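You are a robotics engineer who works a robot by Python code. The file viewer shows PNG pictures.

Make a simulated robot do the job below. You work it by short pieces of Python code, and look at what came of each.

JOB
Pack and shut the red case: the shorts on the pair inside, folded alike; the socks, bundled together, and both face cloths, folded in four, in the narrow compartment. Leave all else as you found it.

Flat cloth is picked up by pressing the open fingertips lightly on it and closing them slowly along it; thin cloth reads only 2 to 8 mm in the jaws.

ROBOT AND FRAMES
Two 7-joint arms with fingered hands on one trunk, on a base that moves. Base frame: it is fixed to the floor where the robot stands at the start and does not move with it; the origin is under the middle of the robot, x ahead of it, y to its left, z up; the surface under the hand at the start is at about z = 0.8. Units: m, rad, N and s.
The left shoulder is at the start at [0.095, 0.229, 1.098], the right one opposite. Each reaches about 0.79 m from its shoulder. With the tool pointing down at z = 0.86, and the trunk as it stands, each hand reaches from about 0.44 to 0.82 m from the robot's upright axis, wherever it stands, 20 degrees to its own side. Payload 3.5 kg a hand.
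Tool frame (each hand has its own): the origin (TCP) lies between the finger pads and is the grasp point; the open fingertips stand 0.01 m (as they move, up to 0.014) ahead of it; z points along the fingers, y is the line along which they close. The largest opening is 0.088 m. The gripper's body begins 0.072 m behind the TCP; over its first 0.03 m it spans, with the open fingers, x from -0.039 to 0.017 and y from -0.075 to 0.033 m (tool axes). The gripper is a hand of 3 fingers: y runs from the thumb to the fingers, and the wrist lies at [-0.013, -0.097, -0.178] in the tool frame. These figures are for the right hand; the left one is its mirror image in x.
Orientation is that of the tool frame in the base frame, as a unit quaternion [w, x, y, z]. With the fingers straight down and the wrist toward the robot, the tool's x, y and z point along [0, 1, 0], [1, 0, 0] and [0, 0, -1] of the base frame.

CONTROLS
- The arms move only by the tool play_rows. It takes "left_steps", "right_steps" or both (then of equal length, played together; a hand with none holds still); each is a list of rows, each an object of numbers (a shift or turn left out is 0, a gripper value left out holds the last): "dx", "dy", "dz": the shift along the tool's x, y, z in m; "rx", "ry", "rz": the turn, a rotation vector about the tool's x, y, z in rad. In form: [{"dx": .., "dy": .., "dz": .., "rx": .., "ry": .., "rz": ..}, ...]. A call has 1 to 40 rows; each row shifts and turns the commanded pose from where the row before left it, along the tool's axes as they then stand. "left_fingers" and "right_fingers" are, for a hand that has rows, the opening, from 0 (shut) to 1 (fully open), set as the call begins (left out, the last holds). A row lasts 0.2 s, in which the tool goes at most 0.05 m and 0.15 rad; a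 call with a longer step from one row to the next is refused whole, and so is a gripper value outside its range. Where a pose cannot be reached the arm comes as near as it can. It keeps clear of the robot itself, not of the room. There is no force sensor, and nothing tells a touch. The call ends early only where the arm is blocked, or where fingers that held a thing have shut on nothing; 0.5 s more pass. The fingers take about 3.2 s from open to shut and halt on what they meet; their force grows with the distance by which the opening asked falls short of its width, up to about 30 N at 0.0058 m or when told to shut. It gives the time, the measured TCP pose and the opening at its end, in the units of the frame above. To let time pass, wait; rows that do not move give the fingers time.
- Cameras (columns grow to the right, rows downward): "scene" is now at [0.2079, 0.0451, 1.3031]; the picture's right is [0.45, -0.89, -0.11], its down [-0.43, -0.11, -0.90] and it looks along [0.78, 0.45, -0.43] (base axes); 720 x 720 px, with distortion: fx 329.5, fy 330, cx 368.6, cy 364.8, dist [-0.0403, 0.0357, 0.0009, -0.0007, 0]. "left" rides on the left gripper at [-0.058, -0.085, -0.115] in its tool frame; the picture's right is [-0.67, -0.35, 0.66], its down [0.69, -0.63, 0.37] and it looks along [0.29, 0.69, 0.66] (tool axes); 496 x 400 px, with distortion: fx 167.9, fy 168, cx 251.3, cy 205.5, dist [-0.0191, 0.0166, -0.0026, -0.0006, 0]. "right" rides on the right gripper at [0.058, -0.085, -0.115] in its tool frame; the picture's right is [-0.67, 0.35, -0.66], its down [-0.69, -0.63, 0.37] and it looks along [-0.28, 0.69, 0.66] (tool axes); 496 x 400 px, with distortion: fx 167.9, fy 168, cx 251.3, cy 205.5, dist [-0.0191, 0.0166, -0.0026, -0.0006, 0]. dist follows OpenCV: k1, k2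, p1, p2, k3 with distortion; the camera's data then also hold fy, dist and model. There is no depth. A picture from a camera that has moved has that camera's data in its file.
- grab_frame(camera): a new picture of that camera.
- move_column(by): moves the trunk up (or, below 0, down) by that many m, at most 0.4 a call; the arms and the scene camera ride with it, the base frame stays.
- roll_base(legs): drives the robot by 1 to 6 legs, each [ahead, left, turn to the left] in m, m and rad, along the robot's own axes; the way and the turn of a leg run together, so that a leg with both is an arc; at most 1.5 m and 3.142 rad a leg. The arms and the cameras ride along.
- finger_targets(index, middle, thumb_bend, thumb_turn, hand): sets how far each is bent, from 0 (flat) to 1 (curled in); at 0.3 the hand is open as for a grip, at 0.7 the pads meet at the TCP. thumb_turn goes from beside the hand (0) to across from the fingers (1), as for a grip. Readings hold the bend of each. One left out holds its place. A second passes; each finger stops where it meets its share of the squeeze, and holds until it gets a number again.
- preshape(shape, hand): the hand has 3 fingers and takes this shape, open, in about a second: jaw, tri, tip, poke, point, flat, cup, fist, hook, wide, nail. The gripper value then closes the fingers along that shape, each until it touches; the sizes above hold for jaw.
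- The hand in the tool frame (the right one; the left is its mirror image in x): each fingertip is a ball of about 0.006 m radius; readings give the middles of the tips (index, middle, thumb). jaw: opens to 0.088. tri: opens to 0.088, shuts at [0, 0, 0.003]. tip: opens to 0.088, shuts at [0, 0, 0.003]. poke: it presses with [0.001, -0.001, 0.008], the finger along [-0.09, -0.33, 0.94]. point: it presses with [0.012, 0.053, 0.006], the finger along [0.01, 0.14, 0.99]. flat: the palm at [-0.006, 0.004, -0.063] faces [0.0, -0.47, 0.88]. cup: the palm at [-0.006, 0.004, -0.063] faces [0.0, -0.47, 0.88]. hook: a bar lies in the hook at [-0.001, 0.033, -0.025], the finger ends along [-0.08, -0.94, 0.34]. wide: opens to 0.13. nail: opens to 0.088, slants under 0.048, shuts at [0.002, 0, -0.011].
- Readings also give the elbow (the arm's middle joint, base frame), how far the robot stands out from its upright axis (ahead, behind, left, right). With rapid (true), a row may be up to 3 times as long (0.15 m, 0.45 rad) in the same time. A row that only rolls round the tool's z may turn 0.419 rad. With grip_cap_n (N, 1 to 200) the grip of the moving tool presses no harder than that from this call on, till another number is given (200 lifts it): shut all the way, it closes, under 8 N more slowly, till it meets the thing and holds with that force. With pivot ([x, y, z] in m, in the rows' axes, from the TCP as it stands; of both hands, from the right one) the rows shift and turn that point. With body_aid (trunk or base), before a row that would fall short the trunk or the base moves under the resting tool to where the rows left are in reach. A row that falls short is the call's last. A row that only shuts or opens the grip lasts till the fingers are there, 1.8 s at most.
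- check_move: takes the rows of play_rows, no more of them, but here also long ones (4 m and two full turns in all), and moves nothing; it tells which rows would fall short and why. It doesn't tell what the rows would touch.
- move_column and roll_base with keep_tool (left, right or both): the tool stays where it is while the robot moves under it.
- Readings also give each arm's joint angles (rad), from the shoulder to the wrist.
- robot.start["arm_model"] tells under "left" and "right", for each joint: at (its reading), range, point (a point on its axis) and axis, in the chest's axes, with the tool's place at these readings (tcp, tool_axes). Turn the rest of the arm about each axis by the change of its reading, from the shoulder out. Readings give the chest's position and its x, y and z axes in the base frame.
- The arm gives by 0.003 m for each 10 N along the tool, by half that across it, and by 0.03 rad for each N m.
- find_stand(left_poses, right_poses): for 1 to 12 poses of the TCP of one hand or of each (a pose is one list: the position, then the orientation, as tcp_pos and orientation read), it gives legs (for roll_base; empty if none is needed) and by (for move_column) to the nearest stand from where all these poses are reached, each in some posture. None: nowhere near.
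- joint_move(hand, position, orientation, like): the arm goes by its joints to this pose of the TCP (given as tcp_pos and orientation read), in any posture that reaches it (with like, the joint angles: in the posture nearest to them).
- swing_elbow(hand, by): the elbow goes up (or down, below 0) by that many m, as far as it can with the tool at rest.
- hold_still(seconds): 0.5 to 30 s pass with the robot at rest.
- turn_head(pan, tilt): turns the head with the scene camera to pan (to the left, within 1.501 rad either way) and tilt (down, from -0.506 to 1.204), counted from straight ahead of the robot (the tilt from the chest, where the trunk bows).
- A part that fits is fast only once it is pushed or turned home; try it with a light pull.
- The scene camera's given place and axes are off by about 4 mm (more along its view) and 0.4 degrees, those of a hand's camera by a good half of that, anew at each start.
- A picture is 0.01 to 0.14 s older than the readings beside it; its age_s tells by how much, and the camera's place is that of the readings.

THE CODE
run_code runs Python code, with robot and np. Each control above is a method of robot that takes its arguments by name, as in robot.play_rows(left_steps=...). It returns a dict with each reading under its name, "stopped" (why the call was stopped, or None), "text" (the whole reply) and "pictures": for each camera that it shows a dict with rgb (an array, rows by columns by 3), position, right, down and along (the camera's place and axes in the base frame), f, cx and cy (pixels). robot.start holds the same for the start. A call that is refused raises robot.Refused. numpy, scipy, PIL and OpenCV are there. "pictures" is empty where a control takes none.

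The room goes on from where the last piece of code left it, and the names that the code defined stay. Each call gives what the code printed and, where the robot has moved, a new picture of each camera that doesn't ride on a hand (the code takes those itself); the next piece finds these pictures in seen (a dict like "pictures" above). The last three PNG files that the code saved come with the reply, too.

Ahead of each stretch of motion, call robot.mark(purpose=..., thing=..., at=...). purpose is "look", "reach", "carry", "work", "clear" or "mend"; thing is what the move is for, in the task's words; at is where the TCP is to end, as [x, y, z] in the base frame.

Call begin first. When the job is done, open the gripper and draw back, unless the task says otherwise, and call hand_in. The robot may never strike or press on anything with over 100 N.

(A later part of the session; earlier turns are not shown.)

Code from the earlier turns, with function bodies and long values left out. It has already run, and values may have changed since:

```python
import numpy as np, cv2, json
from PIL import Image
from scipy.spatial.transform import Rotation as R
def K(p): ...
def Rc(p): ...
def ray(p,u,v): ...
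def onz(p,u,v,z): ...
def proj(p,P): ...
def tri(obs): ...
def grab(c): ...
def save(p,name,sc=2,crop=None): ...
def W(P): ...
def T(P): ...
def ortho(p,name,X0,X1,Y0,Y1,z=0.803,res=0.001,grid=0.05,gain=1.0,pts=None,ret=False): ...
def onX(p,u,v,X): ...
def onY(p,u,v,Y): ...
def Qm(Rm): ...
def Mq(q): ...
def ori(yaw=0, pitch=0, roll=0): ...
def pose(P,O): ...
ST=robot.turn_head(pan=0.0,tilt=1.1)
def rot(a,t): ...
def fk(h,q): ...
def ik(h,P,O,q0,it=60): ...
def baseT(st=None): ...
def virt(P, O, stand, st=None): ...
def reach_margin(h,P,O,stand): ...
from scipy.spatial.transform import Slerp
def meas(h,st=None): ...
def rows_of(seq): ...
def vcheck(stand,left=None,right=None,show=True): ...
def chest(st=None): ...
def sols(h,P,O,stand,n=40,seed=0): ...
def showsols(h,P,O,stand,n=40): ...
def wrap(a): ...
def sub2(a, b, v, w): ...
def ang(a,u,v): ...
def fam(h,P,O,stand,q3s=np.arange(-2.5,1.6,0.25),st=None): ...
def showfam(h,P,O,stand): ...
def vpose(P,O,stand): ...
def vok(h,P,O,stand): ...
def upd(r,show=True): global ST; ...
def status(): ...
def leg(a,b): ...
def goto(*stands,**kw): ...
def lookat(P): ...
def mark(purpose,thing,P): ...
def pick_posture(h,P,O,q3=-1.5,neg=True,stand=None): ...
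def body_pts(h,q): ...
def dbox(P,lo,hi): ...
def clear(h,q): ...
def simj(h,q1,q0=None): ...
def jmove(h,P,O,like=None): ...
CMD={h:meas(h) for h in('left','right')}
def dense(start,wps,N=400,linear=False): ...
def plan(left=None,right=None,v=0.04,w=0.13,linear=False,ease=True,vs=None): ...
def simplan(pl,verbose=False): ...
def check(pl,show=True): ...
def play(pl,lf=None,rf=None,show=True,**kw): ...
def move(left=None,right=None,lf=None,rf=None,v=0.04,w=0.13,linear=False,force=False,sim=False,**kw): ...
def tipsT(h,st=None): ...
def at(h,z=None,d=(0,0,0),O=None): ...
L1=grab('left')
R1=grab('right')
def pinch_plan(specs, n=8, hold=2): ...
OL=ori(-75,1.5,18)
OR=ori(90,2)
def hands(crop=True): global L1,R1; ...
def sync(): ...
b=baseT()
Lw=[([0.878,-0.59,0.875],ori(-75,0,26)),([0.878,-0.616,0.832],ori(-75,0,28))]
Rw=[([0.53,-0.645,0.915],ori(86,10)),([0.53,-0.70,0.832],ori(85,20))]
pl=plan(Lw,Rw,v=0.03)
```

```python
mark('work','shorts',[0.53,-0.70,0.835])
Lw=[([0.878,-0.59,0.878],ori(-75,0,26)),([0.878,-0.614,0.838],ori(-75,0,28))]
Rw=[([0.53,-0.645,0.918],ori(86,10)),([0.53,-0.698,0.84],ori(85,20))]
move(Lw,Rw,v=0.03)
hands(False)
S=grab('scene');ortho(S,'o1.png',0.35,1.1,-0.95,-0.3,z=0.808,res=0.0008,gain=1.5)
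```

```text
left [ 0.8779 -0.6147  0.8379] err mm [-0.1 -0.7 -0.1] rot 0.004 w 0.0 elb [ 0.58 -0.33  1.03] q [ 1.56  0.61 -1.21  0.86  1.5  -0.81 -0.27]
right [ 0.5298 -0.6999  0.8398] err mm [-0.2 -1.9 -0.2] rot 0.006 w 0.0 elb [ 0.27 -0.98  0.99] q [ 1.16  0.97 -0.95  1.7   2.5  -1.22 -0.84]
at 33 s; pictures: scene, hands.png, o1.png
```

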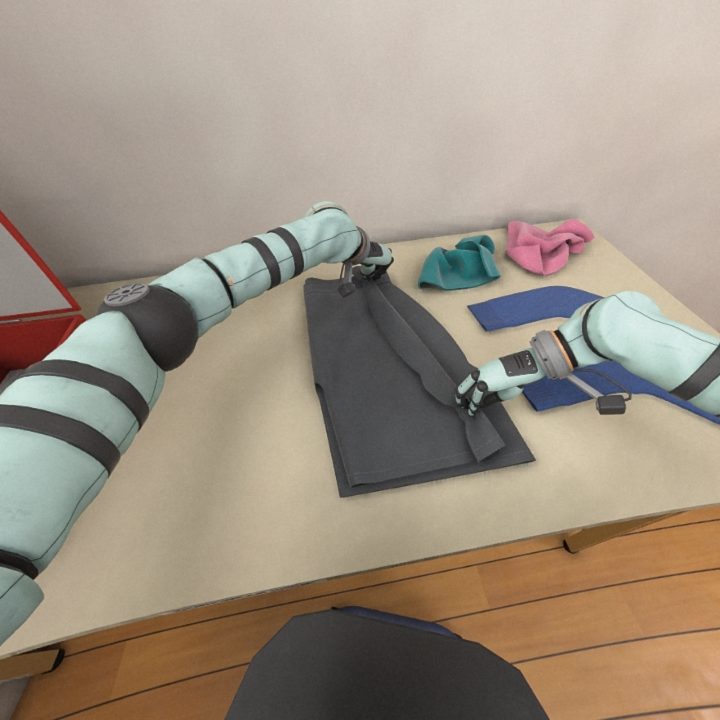

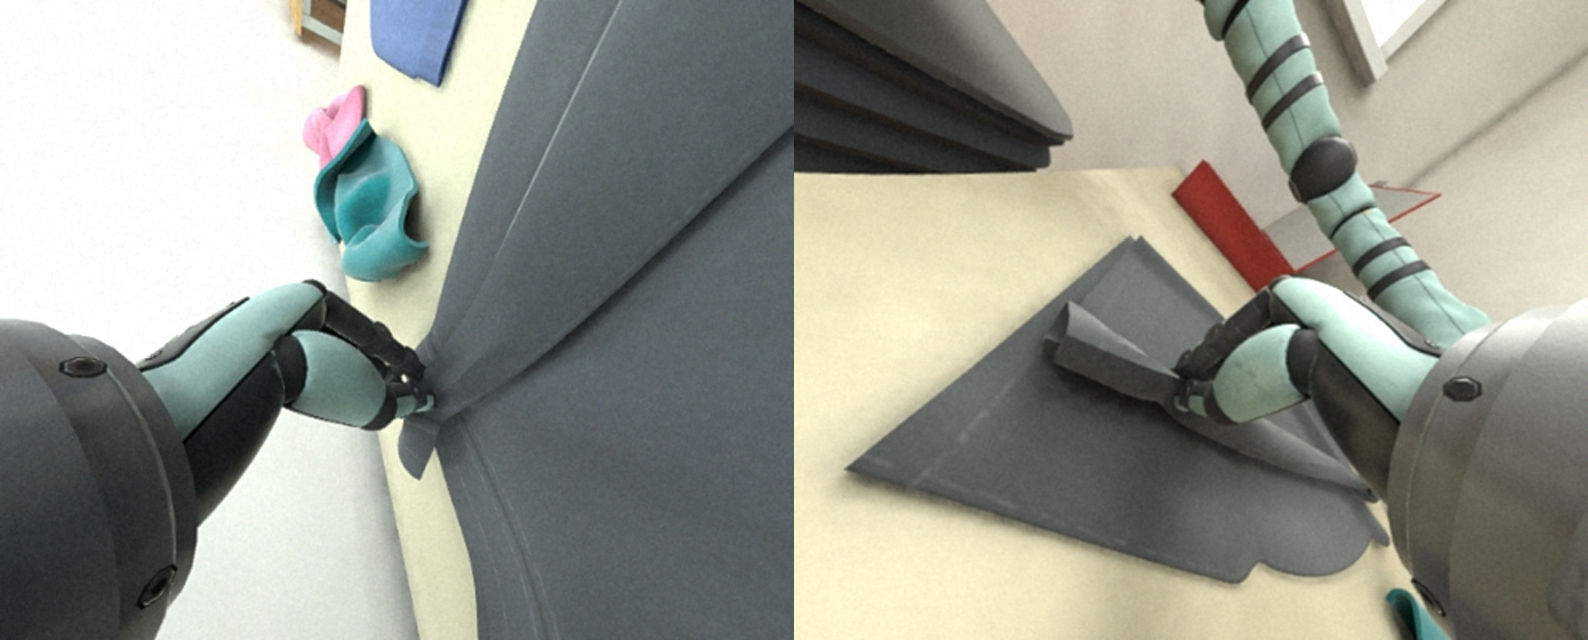

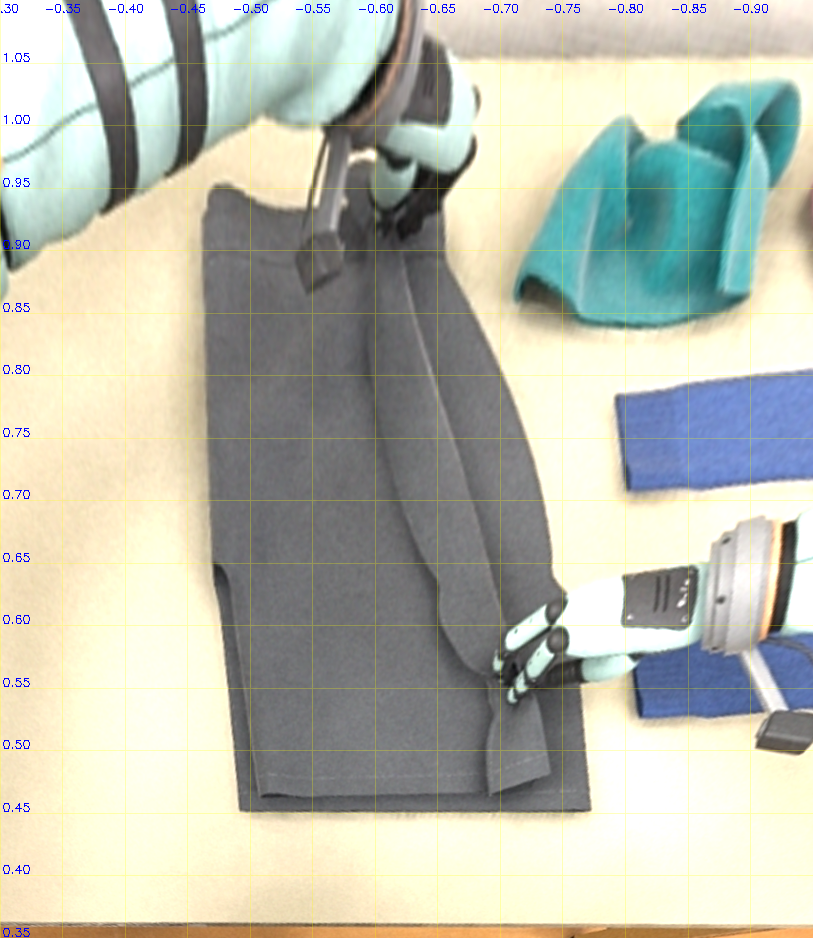

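```python
move([([0.876,-0.614,0.826],ori(-78,6,24))],[([0.523,-0.698,0.826],ori(86,0))],v=0.01,w=0.1)
pl={h:[CMD[h]]*5 for h in CMD};play(pl,0.028,0.028)
print(tipsT('left'),tipsT('right'))
hands()
S=grab('scene');ortho(S,'o1.png',0.35,1.1,-0.95,-0.3,z=0.812,res=0.0008,gain=1.5)
```

```text
left [ 0.8763 -0.6149  0.8263] err mm [ 0.3 -0.9  0.3] rot 0.005 w 0.0 elb [ 0.58 -0.32  1.02] q [ 1.49  0.61 -1.11  0.84  1.63 -0.74 -0.48]
right [ 0.5233 -0.6993  0.8262] err mm [ 0.3 -1.3  0.2] rot 0.004 w 0.0 elb [ 0.3  -0.97  1.02] q [ 1.36  0.96 -1.13  1.8   2.22 -1.26 -0.52]
left [ 0.876  -0.6132  0.8263] err mm [0.  0.8 0.3] rot 0.007 w 0.0286 elb [ 0.58 -0.32  1.02] q [ 1.49  0.62 -1.11  0.85  1.62 -0.74 -0.47]
right [ 0.5231 -0.698   0.8255] err mm [ 0.1 -0.  -0.5] rot 0.005 w 0.0284 elb [ 0.3  -0.97  1.02] q [ 1.36  0.96 -1.14  1.8   2.22 -1.26 -0.52]
[[ 0.8769 -0.6339  0.8236]
 [ 0.889  -0.6311  0.8295]
 [ 0.8726 -0.5934  0.8227]] [[ 0.5198 -0.6777  0.8228]
 [ 0.533  -0.6791  0.8234]
 [ 0.5207 -0.7186  0.8226]]
at 36 s; pictures: scene, hands.png, o1.png
```

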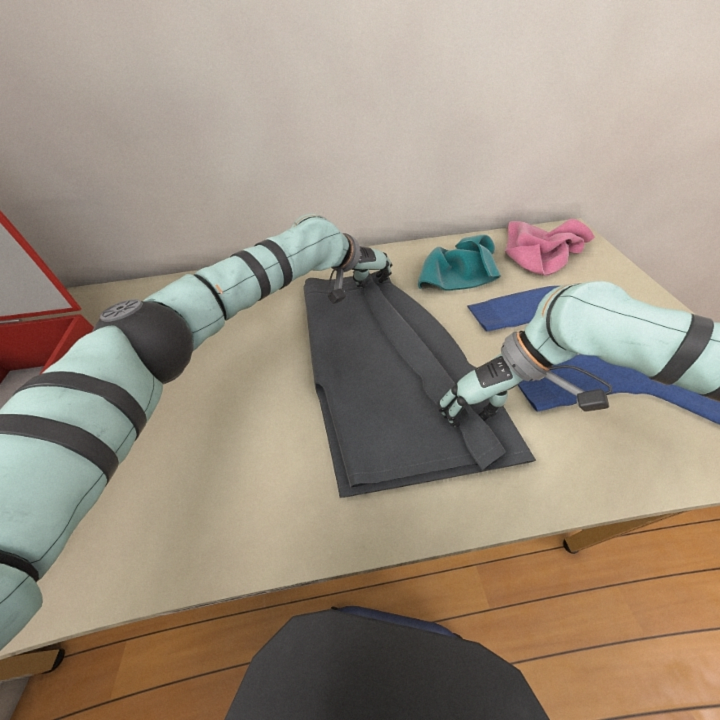

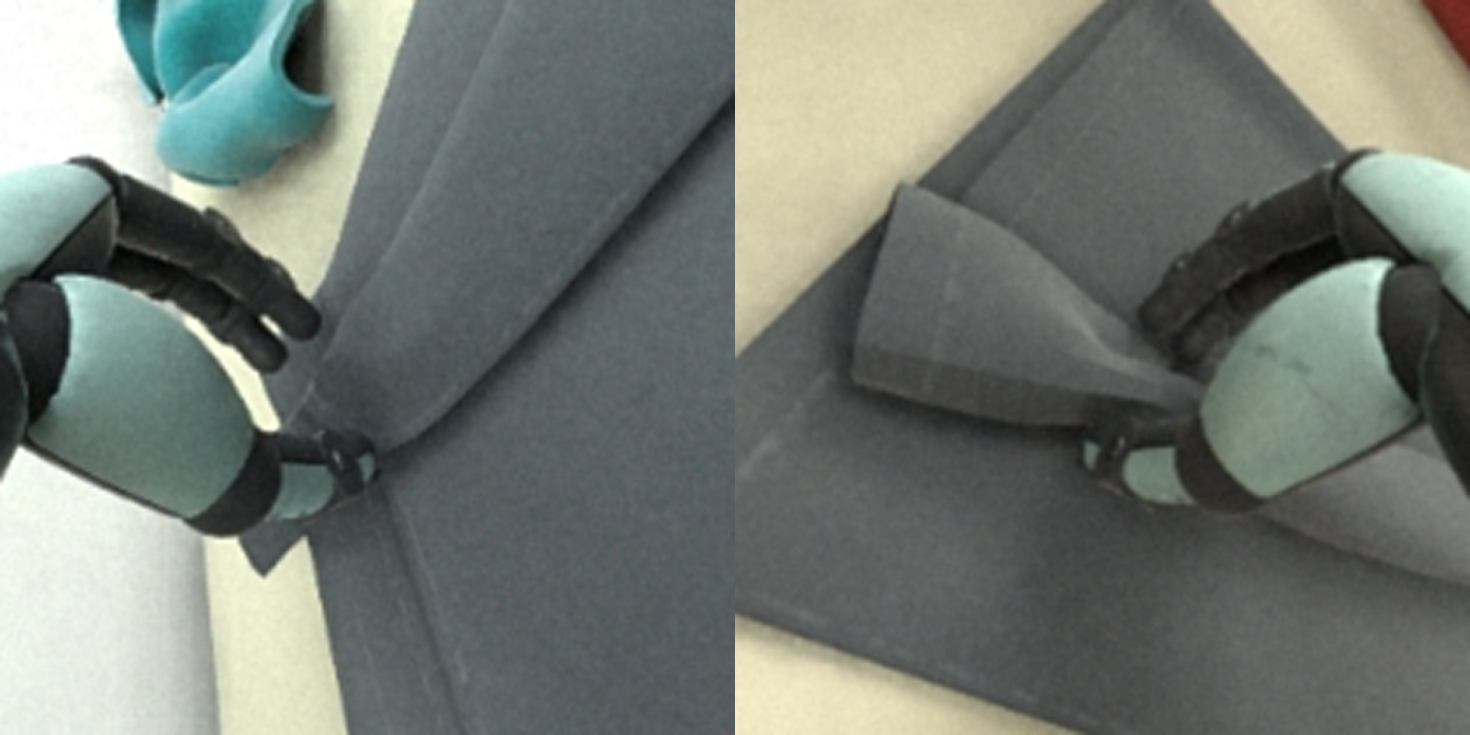

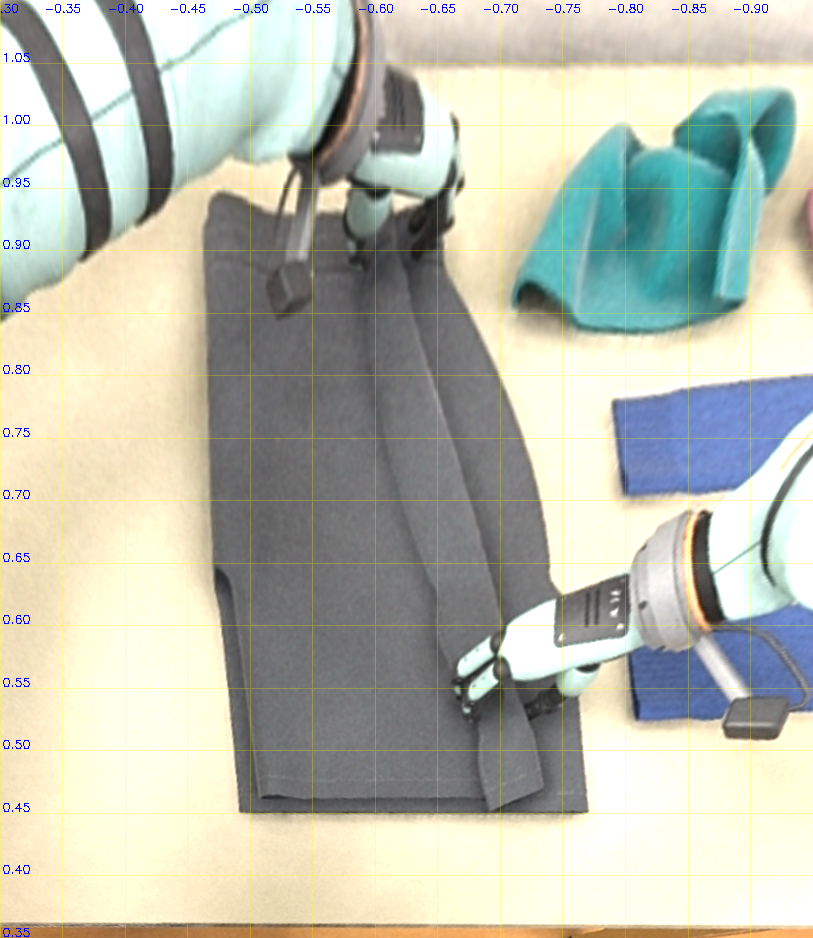

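```python
mark('work','shorts',[0.523,-0.79,0.825])
Lw=[([0.876,-0.63,0.824],ori(-78,6,26)),([0.876,-0.685,0.824],ori(-75,8,32))]
Rw=[([0.523,-0.718,0.824],ori(86,-3)),([0.523,-0.79,0.824],ori(86,-6))]
move(Lw,Rw,v=0.012,sim=True)
hands()
S=grab('scene');ortho(S,'o1.png',0.35,1.1,-0.95,-0.3,z=0.812,res=0.0008,gain=1.5)
```

```text
left rows 9 clear {'lid': 0.279, 'case': 0.199, 'wall': 0.169, 'tab': 0.045} err 0.0002 q [ 1.57  0.38 -1.22  0.61  1.35 -0.56 -0.3 ]
right rows 9 clear {'lid': 0.607, 'case': 0.536, 'wall': 0.49, 'tab': 0.065} err 0.0002 q [ 1.35  1.08 -1.13  1.7   2.32 -1.41 -0.66]
left [ 0.8755 -0.6845  0.8246] err mm [-0.5  0.5  0.6] rot 0.003 w 0.0286 elb [ 0.56 -0.39  1.02] q [ 1.56  0.4  -1.21  0.65  1.31 -0.58 -0.26]
right [ 0.523  -0.7908  0.8238] err mm [-0.  -0.8 -0.2] rot 0.005 w 0.0284 elb [ 0.27 -0.99  1.04] q [ 1.35  1.1  -1.14  1.71  2.32 -1.4  -0.66]
at 39 s; pictures: scene, hands.png, o1.png
```

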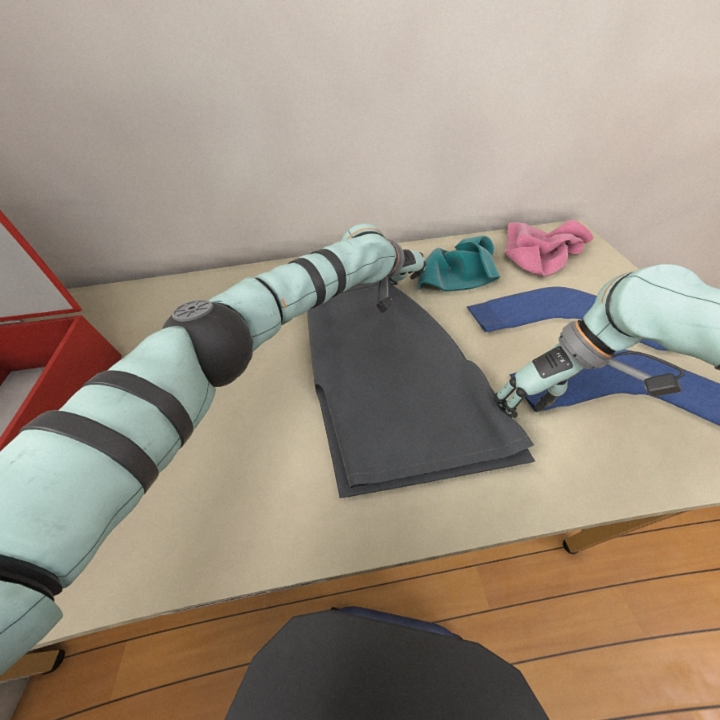

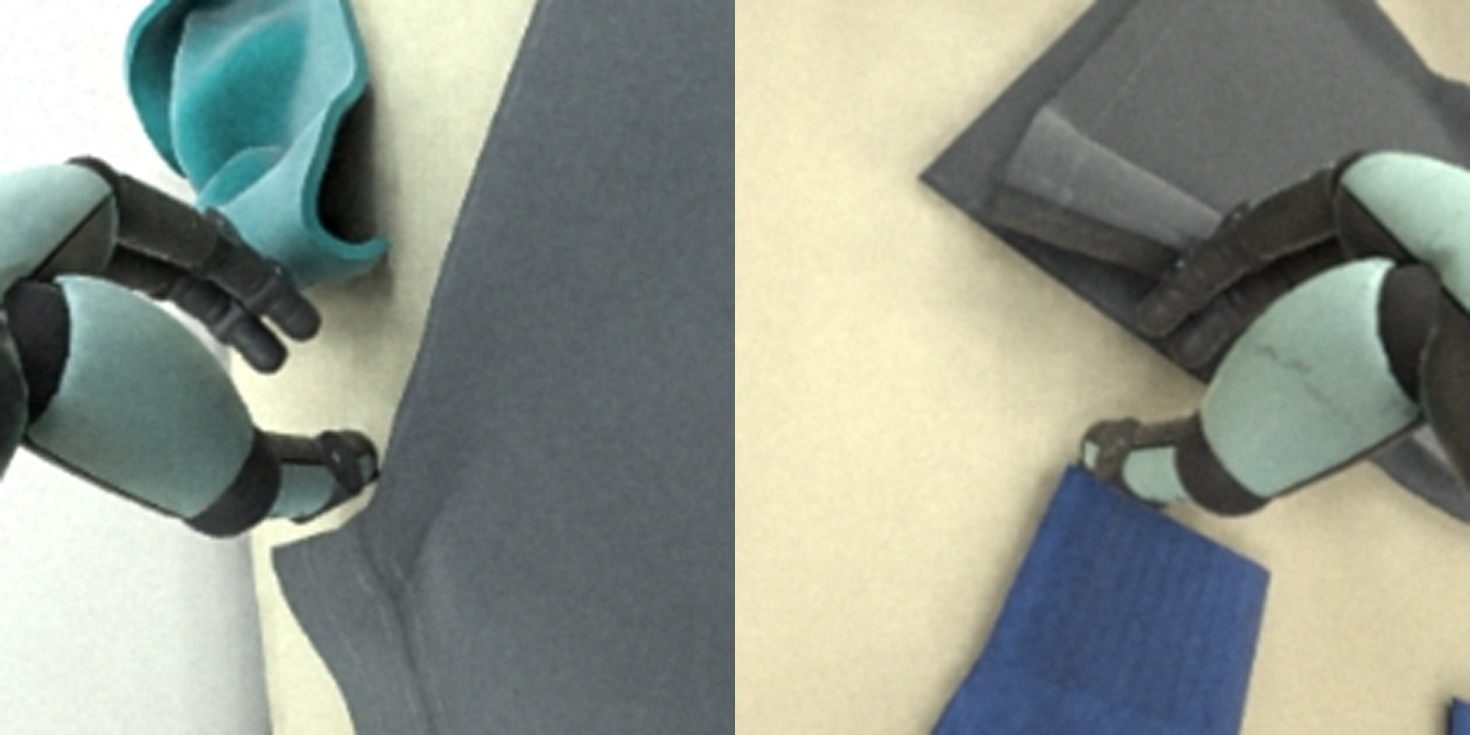

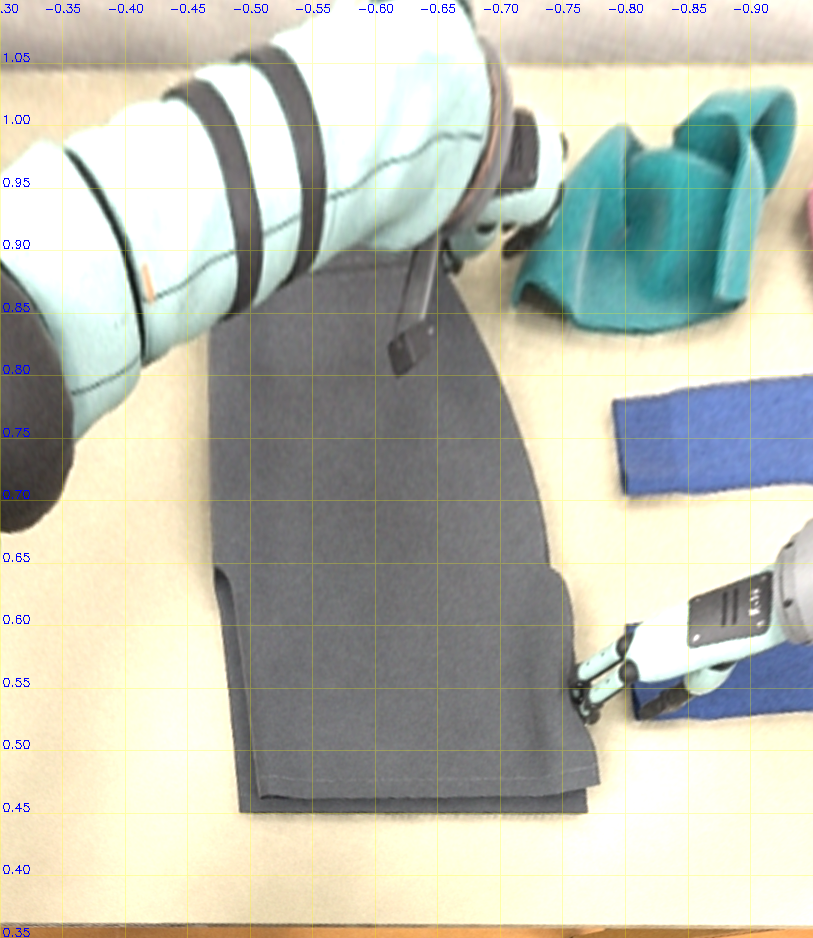

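```python
mark('reach','shorts',[0.655,-0.715,0.85])
Lw=[([0.86,-0.68,0.87],ori(-70,4,30)),([0.73,-0.55,0.92],ori(-35,0,15)),([0.655,-0.497,0.86],ori(0,1,5))]
Rw=[([0.53,-0.81,0.855],ori(80,-4)),([0.60,-0.77,0.91],ori(40,0)),([0.655,-0.715,0.86],ori(0,2,0))]
move(Lw,Rw,0.055,0.055,sim=True)
hands(False)
S=grab('scene');ortho(S,'o1.png',0.35,1.1,-0.95,-0.3,z=0.812,res=0.0008,gain=1.5,pts=np.vstack([tipsT('left'),tipsT('right')]))
```

```text
left rows 14 clear {'lid': 0.227, 'case': 0.171, 'wall': 0.17, 'tab': 0.069} err 0.0002 q [ 1.64  1.03 -1.43  2.09  1.53 -1.94  2.42]
right rows 14 clear {'lid': 0.598, 'case': 0.551, 'wall': 0.345, 'tab': 0.079} err 0.0002 q [ 1.69  0.83 -1.43  1.72  1.29 -1.2   1.46]
left [ 0.6545 -0.4961  0.8595] err mm [-0.5  0.9 -0.5] rot 0.006 w 0.0542 elb [ 0.58 -0.22  1.11] q [ 1.7   1.04 -1.49  2.11  1.54 -1.91  2.44]
right [ 0.655  -0.7153  0.86  ] err mm [ 0.  -0.3  0. ] rot 0.003 w 0.0545 elb [ 0.35 -0.93  1.09] q [ 1.68  0.84 -1.41  1.74  1.29 -1.22  1.47]
at 43 s; pictures: scene, hands.png, o1.png
```

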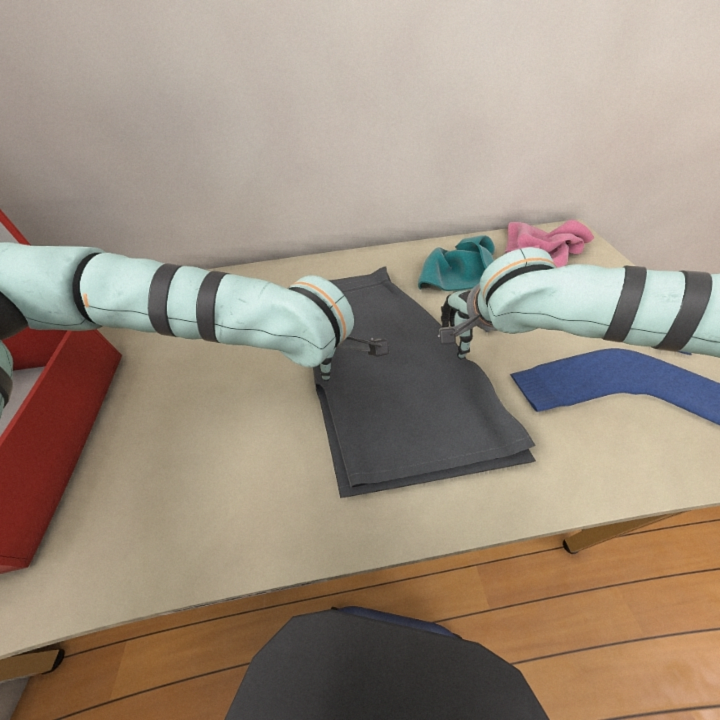

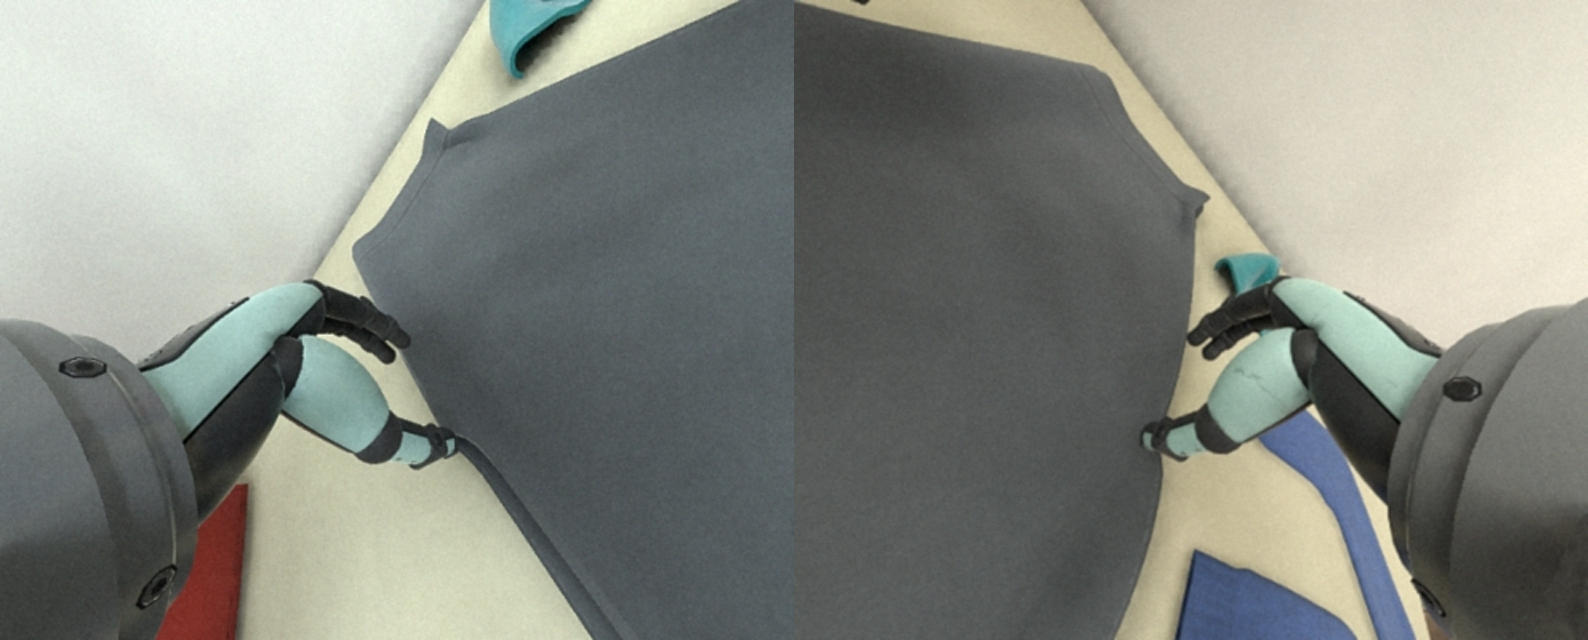

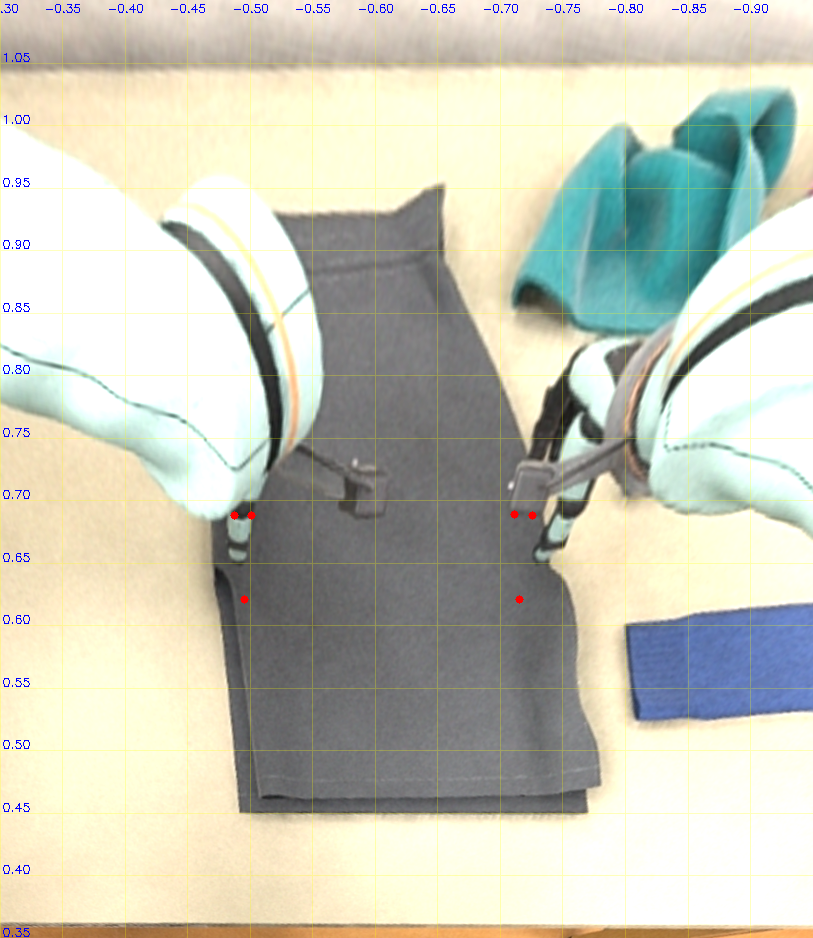

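```python
move([([0.656,-0.502,0.83],ori(0,1,3)),([0.656,-0.502,0.812],ori(0,1,3))],[([0.656,-0.711,0.83],ori(0,2,0)),([0.656,-0.711,0.812],ori(0,2,0))],v=0.015,linear=True)
print(tipsT('left'),tipsT('right'))
```

```text
left [ 0.655  -0.5013  0.8132] err mm [-1.   0.7  1.2] rot 0.006 w 0.0542 elb [ 0.58 -0.22  1.07] q [ 1.59  0.99 -1.51  2.07  1.37 -1.83  2.44]
right [ 0.6563 -0.711   0.8142] err mm [ 0.3 -0.   2.2] rot 0.005 w 0.0545 elb [ 0.36 -0.92  1.06] q [ 1.6   0.78 -1.45  1.7   1.17 -1.16  1.49]
[[ 0.6884 -0.5063  0.8099]
 [ 0.6882 -0.4927  0.8117]
 [ 0.6213 -0.5007  0.8093]] [[ 0.6897 -0.7069  0.8122]
 [ 0.6895 -0.7212  0.8124]
 [ 0.6217 -0.7108  0.8097]]
at 44 s; pictures: scene
```

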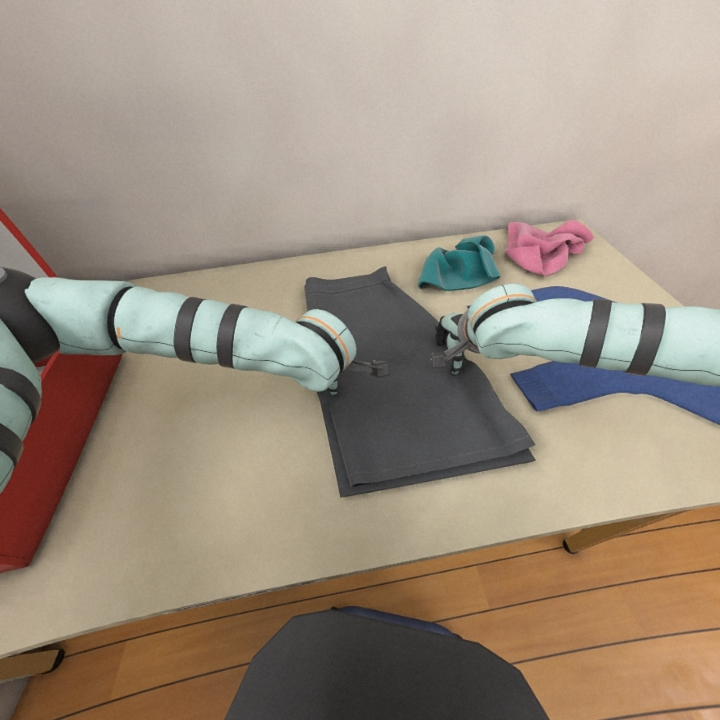

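```python
pl=pinch_plan({'left':(at('left',0.8108)[0],ori(0,0.5,2)),'right':(at('right',0.811)[0],ori(0,0,0))},n=9,hold=2)
play(pl,0,0)
print(ST['left_fingertips'],ST['right_fingertips'])
hands()
S=grab('scene');save(S,'a.png',3.5,(280,240,560,520))
```

```text
left [ 0.6553 -0.5019  0.8137] err mm [-0.7  0.1  2.9] rot 0.01 w 0.0058 elb [ 0.58 -0.22  1.07] q [ 1.58  1.   -1.5   2.07  1.36 -1.81  2.44]
right [ 0.6568 -0.7106  0.8139] err mm [0.8 0.4 2.9] rot 0.004 w 0.004 elb [ 0.36 -0.92  1.06] q [ 1.61  0.78 -1.45  1.67  1.22 -1.16  1.46]
[[-0.0049, 0.0018, 0.0032], [0.0087, 0.0009, 0.0021], [-0.0011, -0.0169, 0.0029]] [[0.0055, 0.0014, 0.0031], [-0.0096, 0.0024, 0.0034], [-0.0009, -0.0215, 0.0022]]
at 48 s; pictures: scene, hands.png, a.png
```

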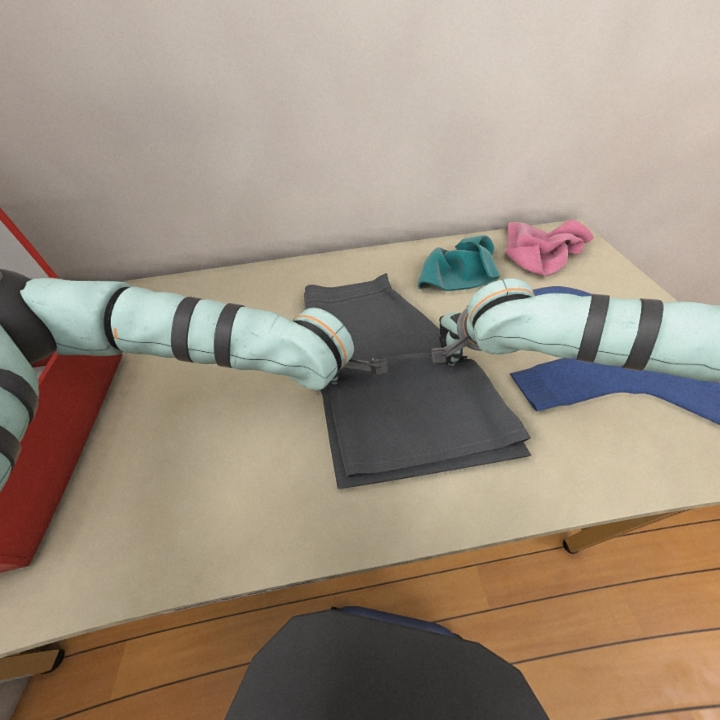

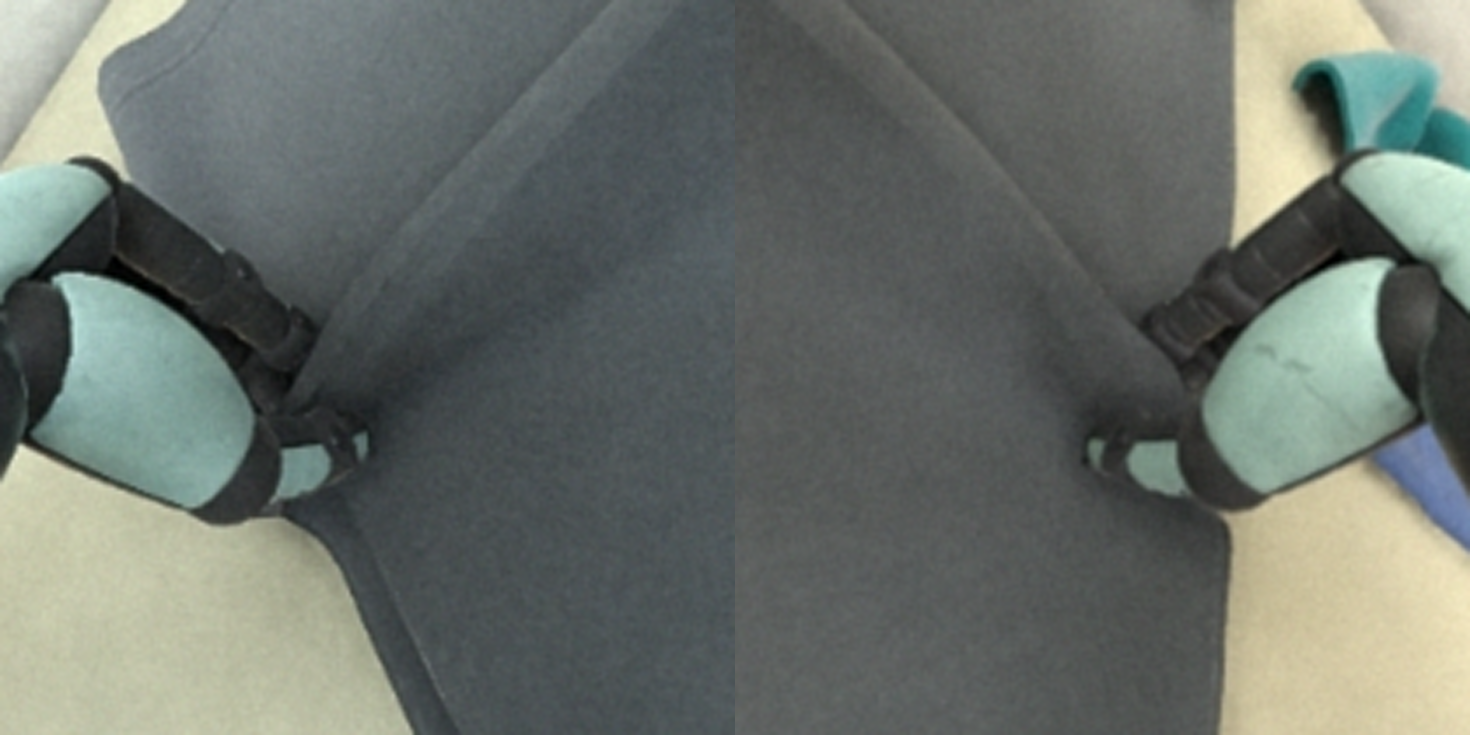

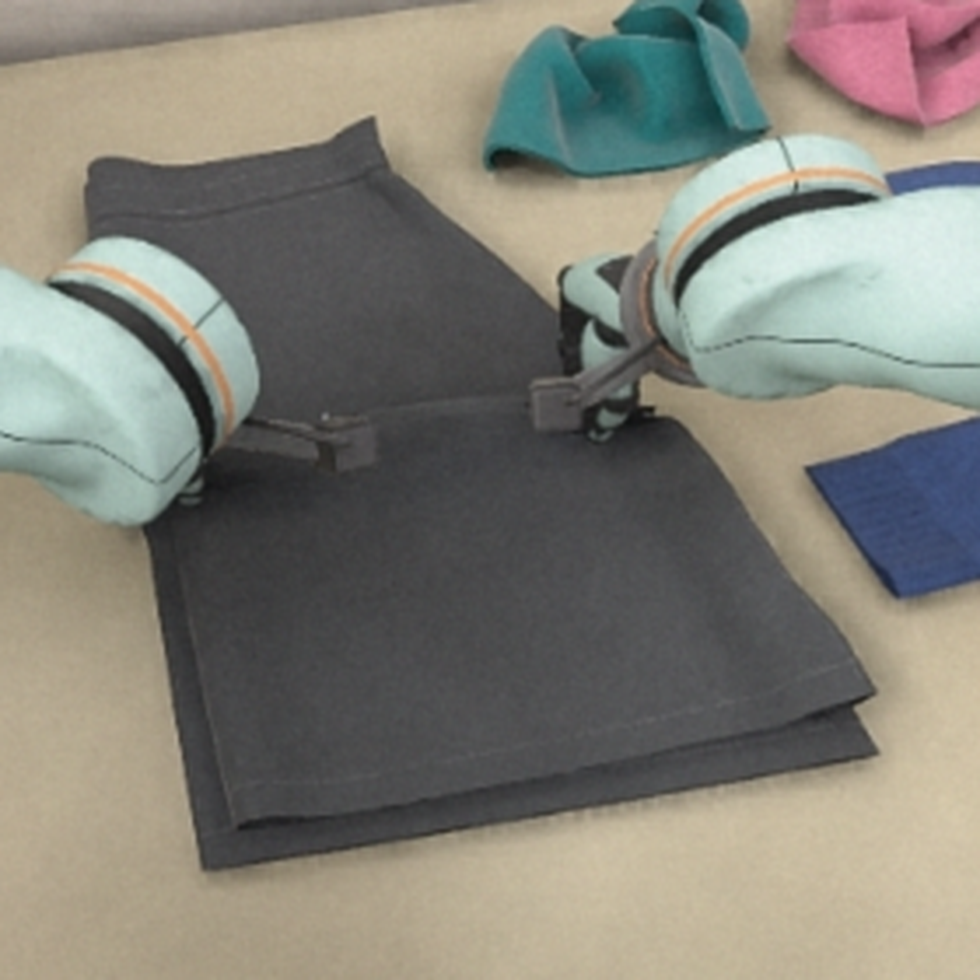

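```python
mark('carry','shorts',[0.64,-0.71,0.93])
move([at('left',0.92,(-0.01,0,0))],[at('right',0.92,(-0.01,0,0))],v=0.025)
hands(False)
S=grab('scene');save(S,'a.png',3.5,(280,240,560,520))
```

```text
left [ 0.6457 -0.5012  0.92  ] err mm [-0.3  0.8  0. ] rot 0.002 w 0.0 elb [ 0.57 -0.21  1.14] q [ 1.81  1.1  -1.42  2.15  1.7  -1.94  2.44]
right [ 0.6466 -0.7106  0.9198] err mm [ 0.6  0.4 -0.2] rot 0.004 w 0.0 elb [ 0.35 -0.93  1.12] q [ 1.8   0.88 -1.38  1.77  1.5  -1.32  1.44]
at 49 s; pictures: scene, hands.png, a.png
```

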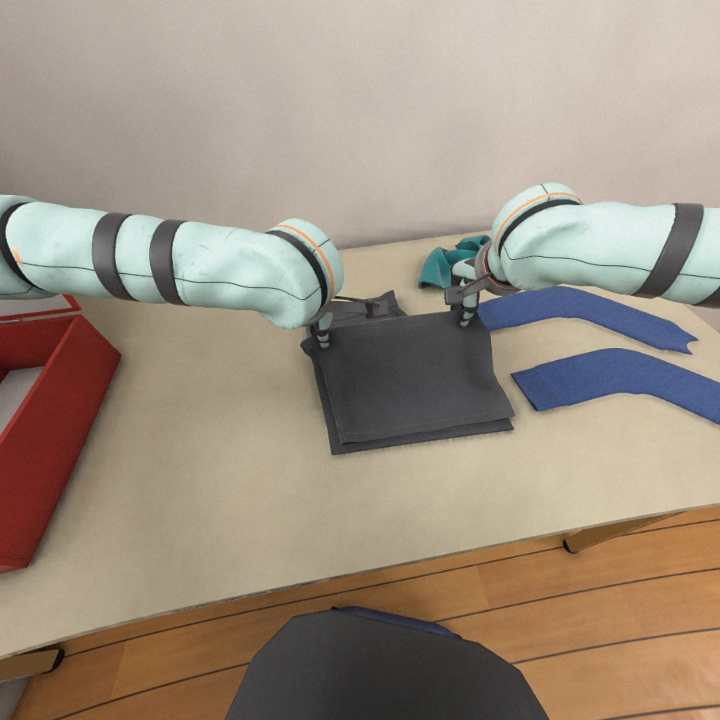

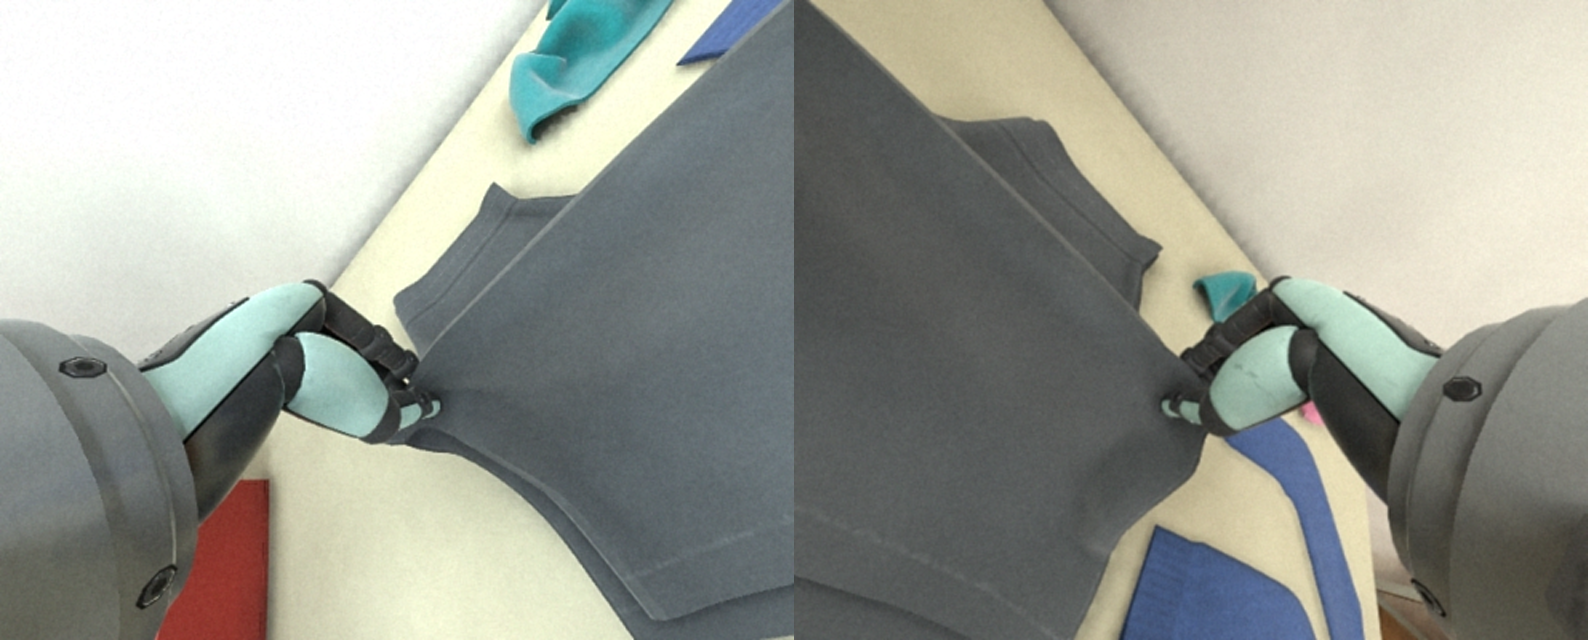

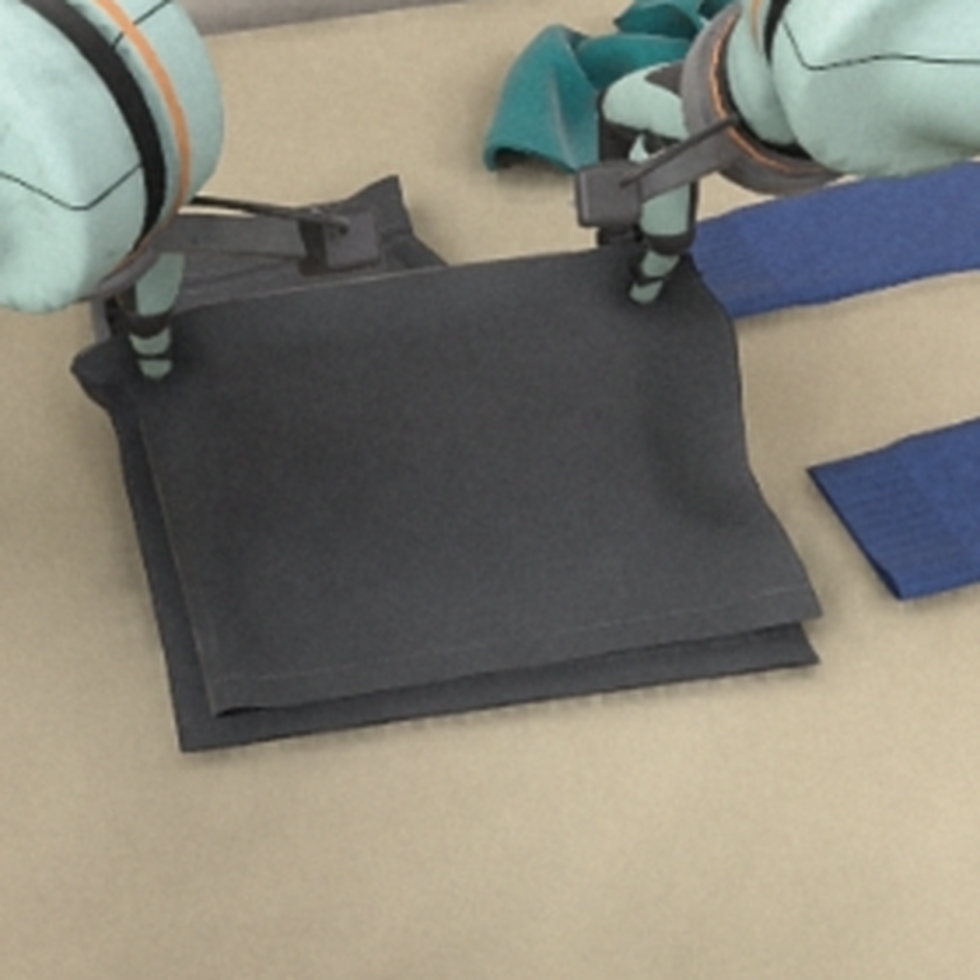

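```python
mark('carry','shorts',[0.645,-0.71,1.12])
upd(robot.move_column(by=0.2));sync()
print(ST['chest position'],ST['chest axes'],ST['stands out'])
hands(False)
```

```text
t 52.4 base [  0.113  -0.475 -19.687] trunk [-0.355, 0.1]
left [ 0.6471 -0.5011  1.118 ] w 0.0 elbow [ 0.52 -0.21  1.35] q [ 1.62  0.96 -1.5   1.88  1.57 -1.73  2.22]
right [ 0.6474 -0.7111  1.1182] w 0.0 elbow [ 0.31 -0.89  1.29] q [ 1.46  0.67 -1.21  1.43  1.47 -1.32  1.18]
[0.2722, -0.3905, 1.2797] [[0.9972, 0.0675, -0.0322], [-0.0676, 0.9977, -0.0003], [0.0321, 0.0025, 0.9995]] [0.63, 0.25, 0.45, 0.38]
at 52 s; pictures: scene, hands.png
```

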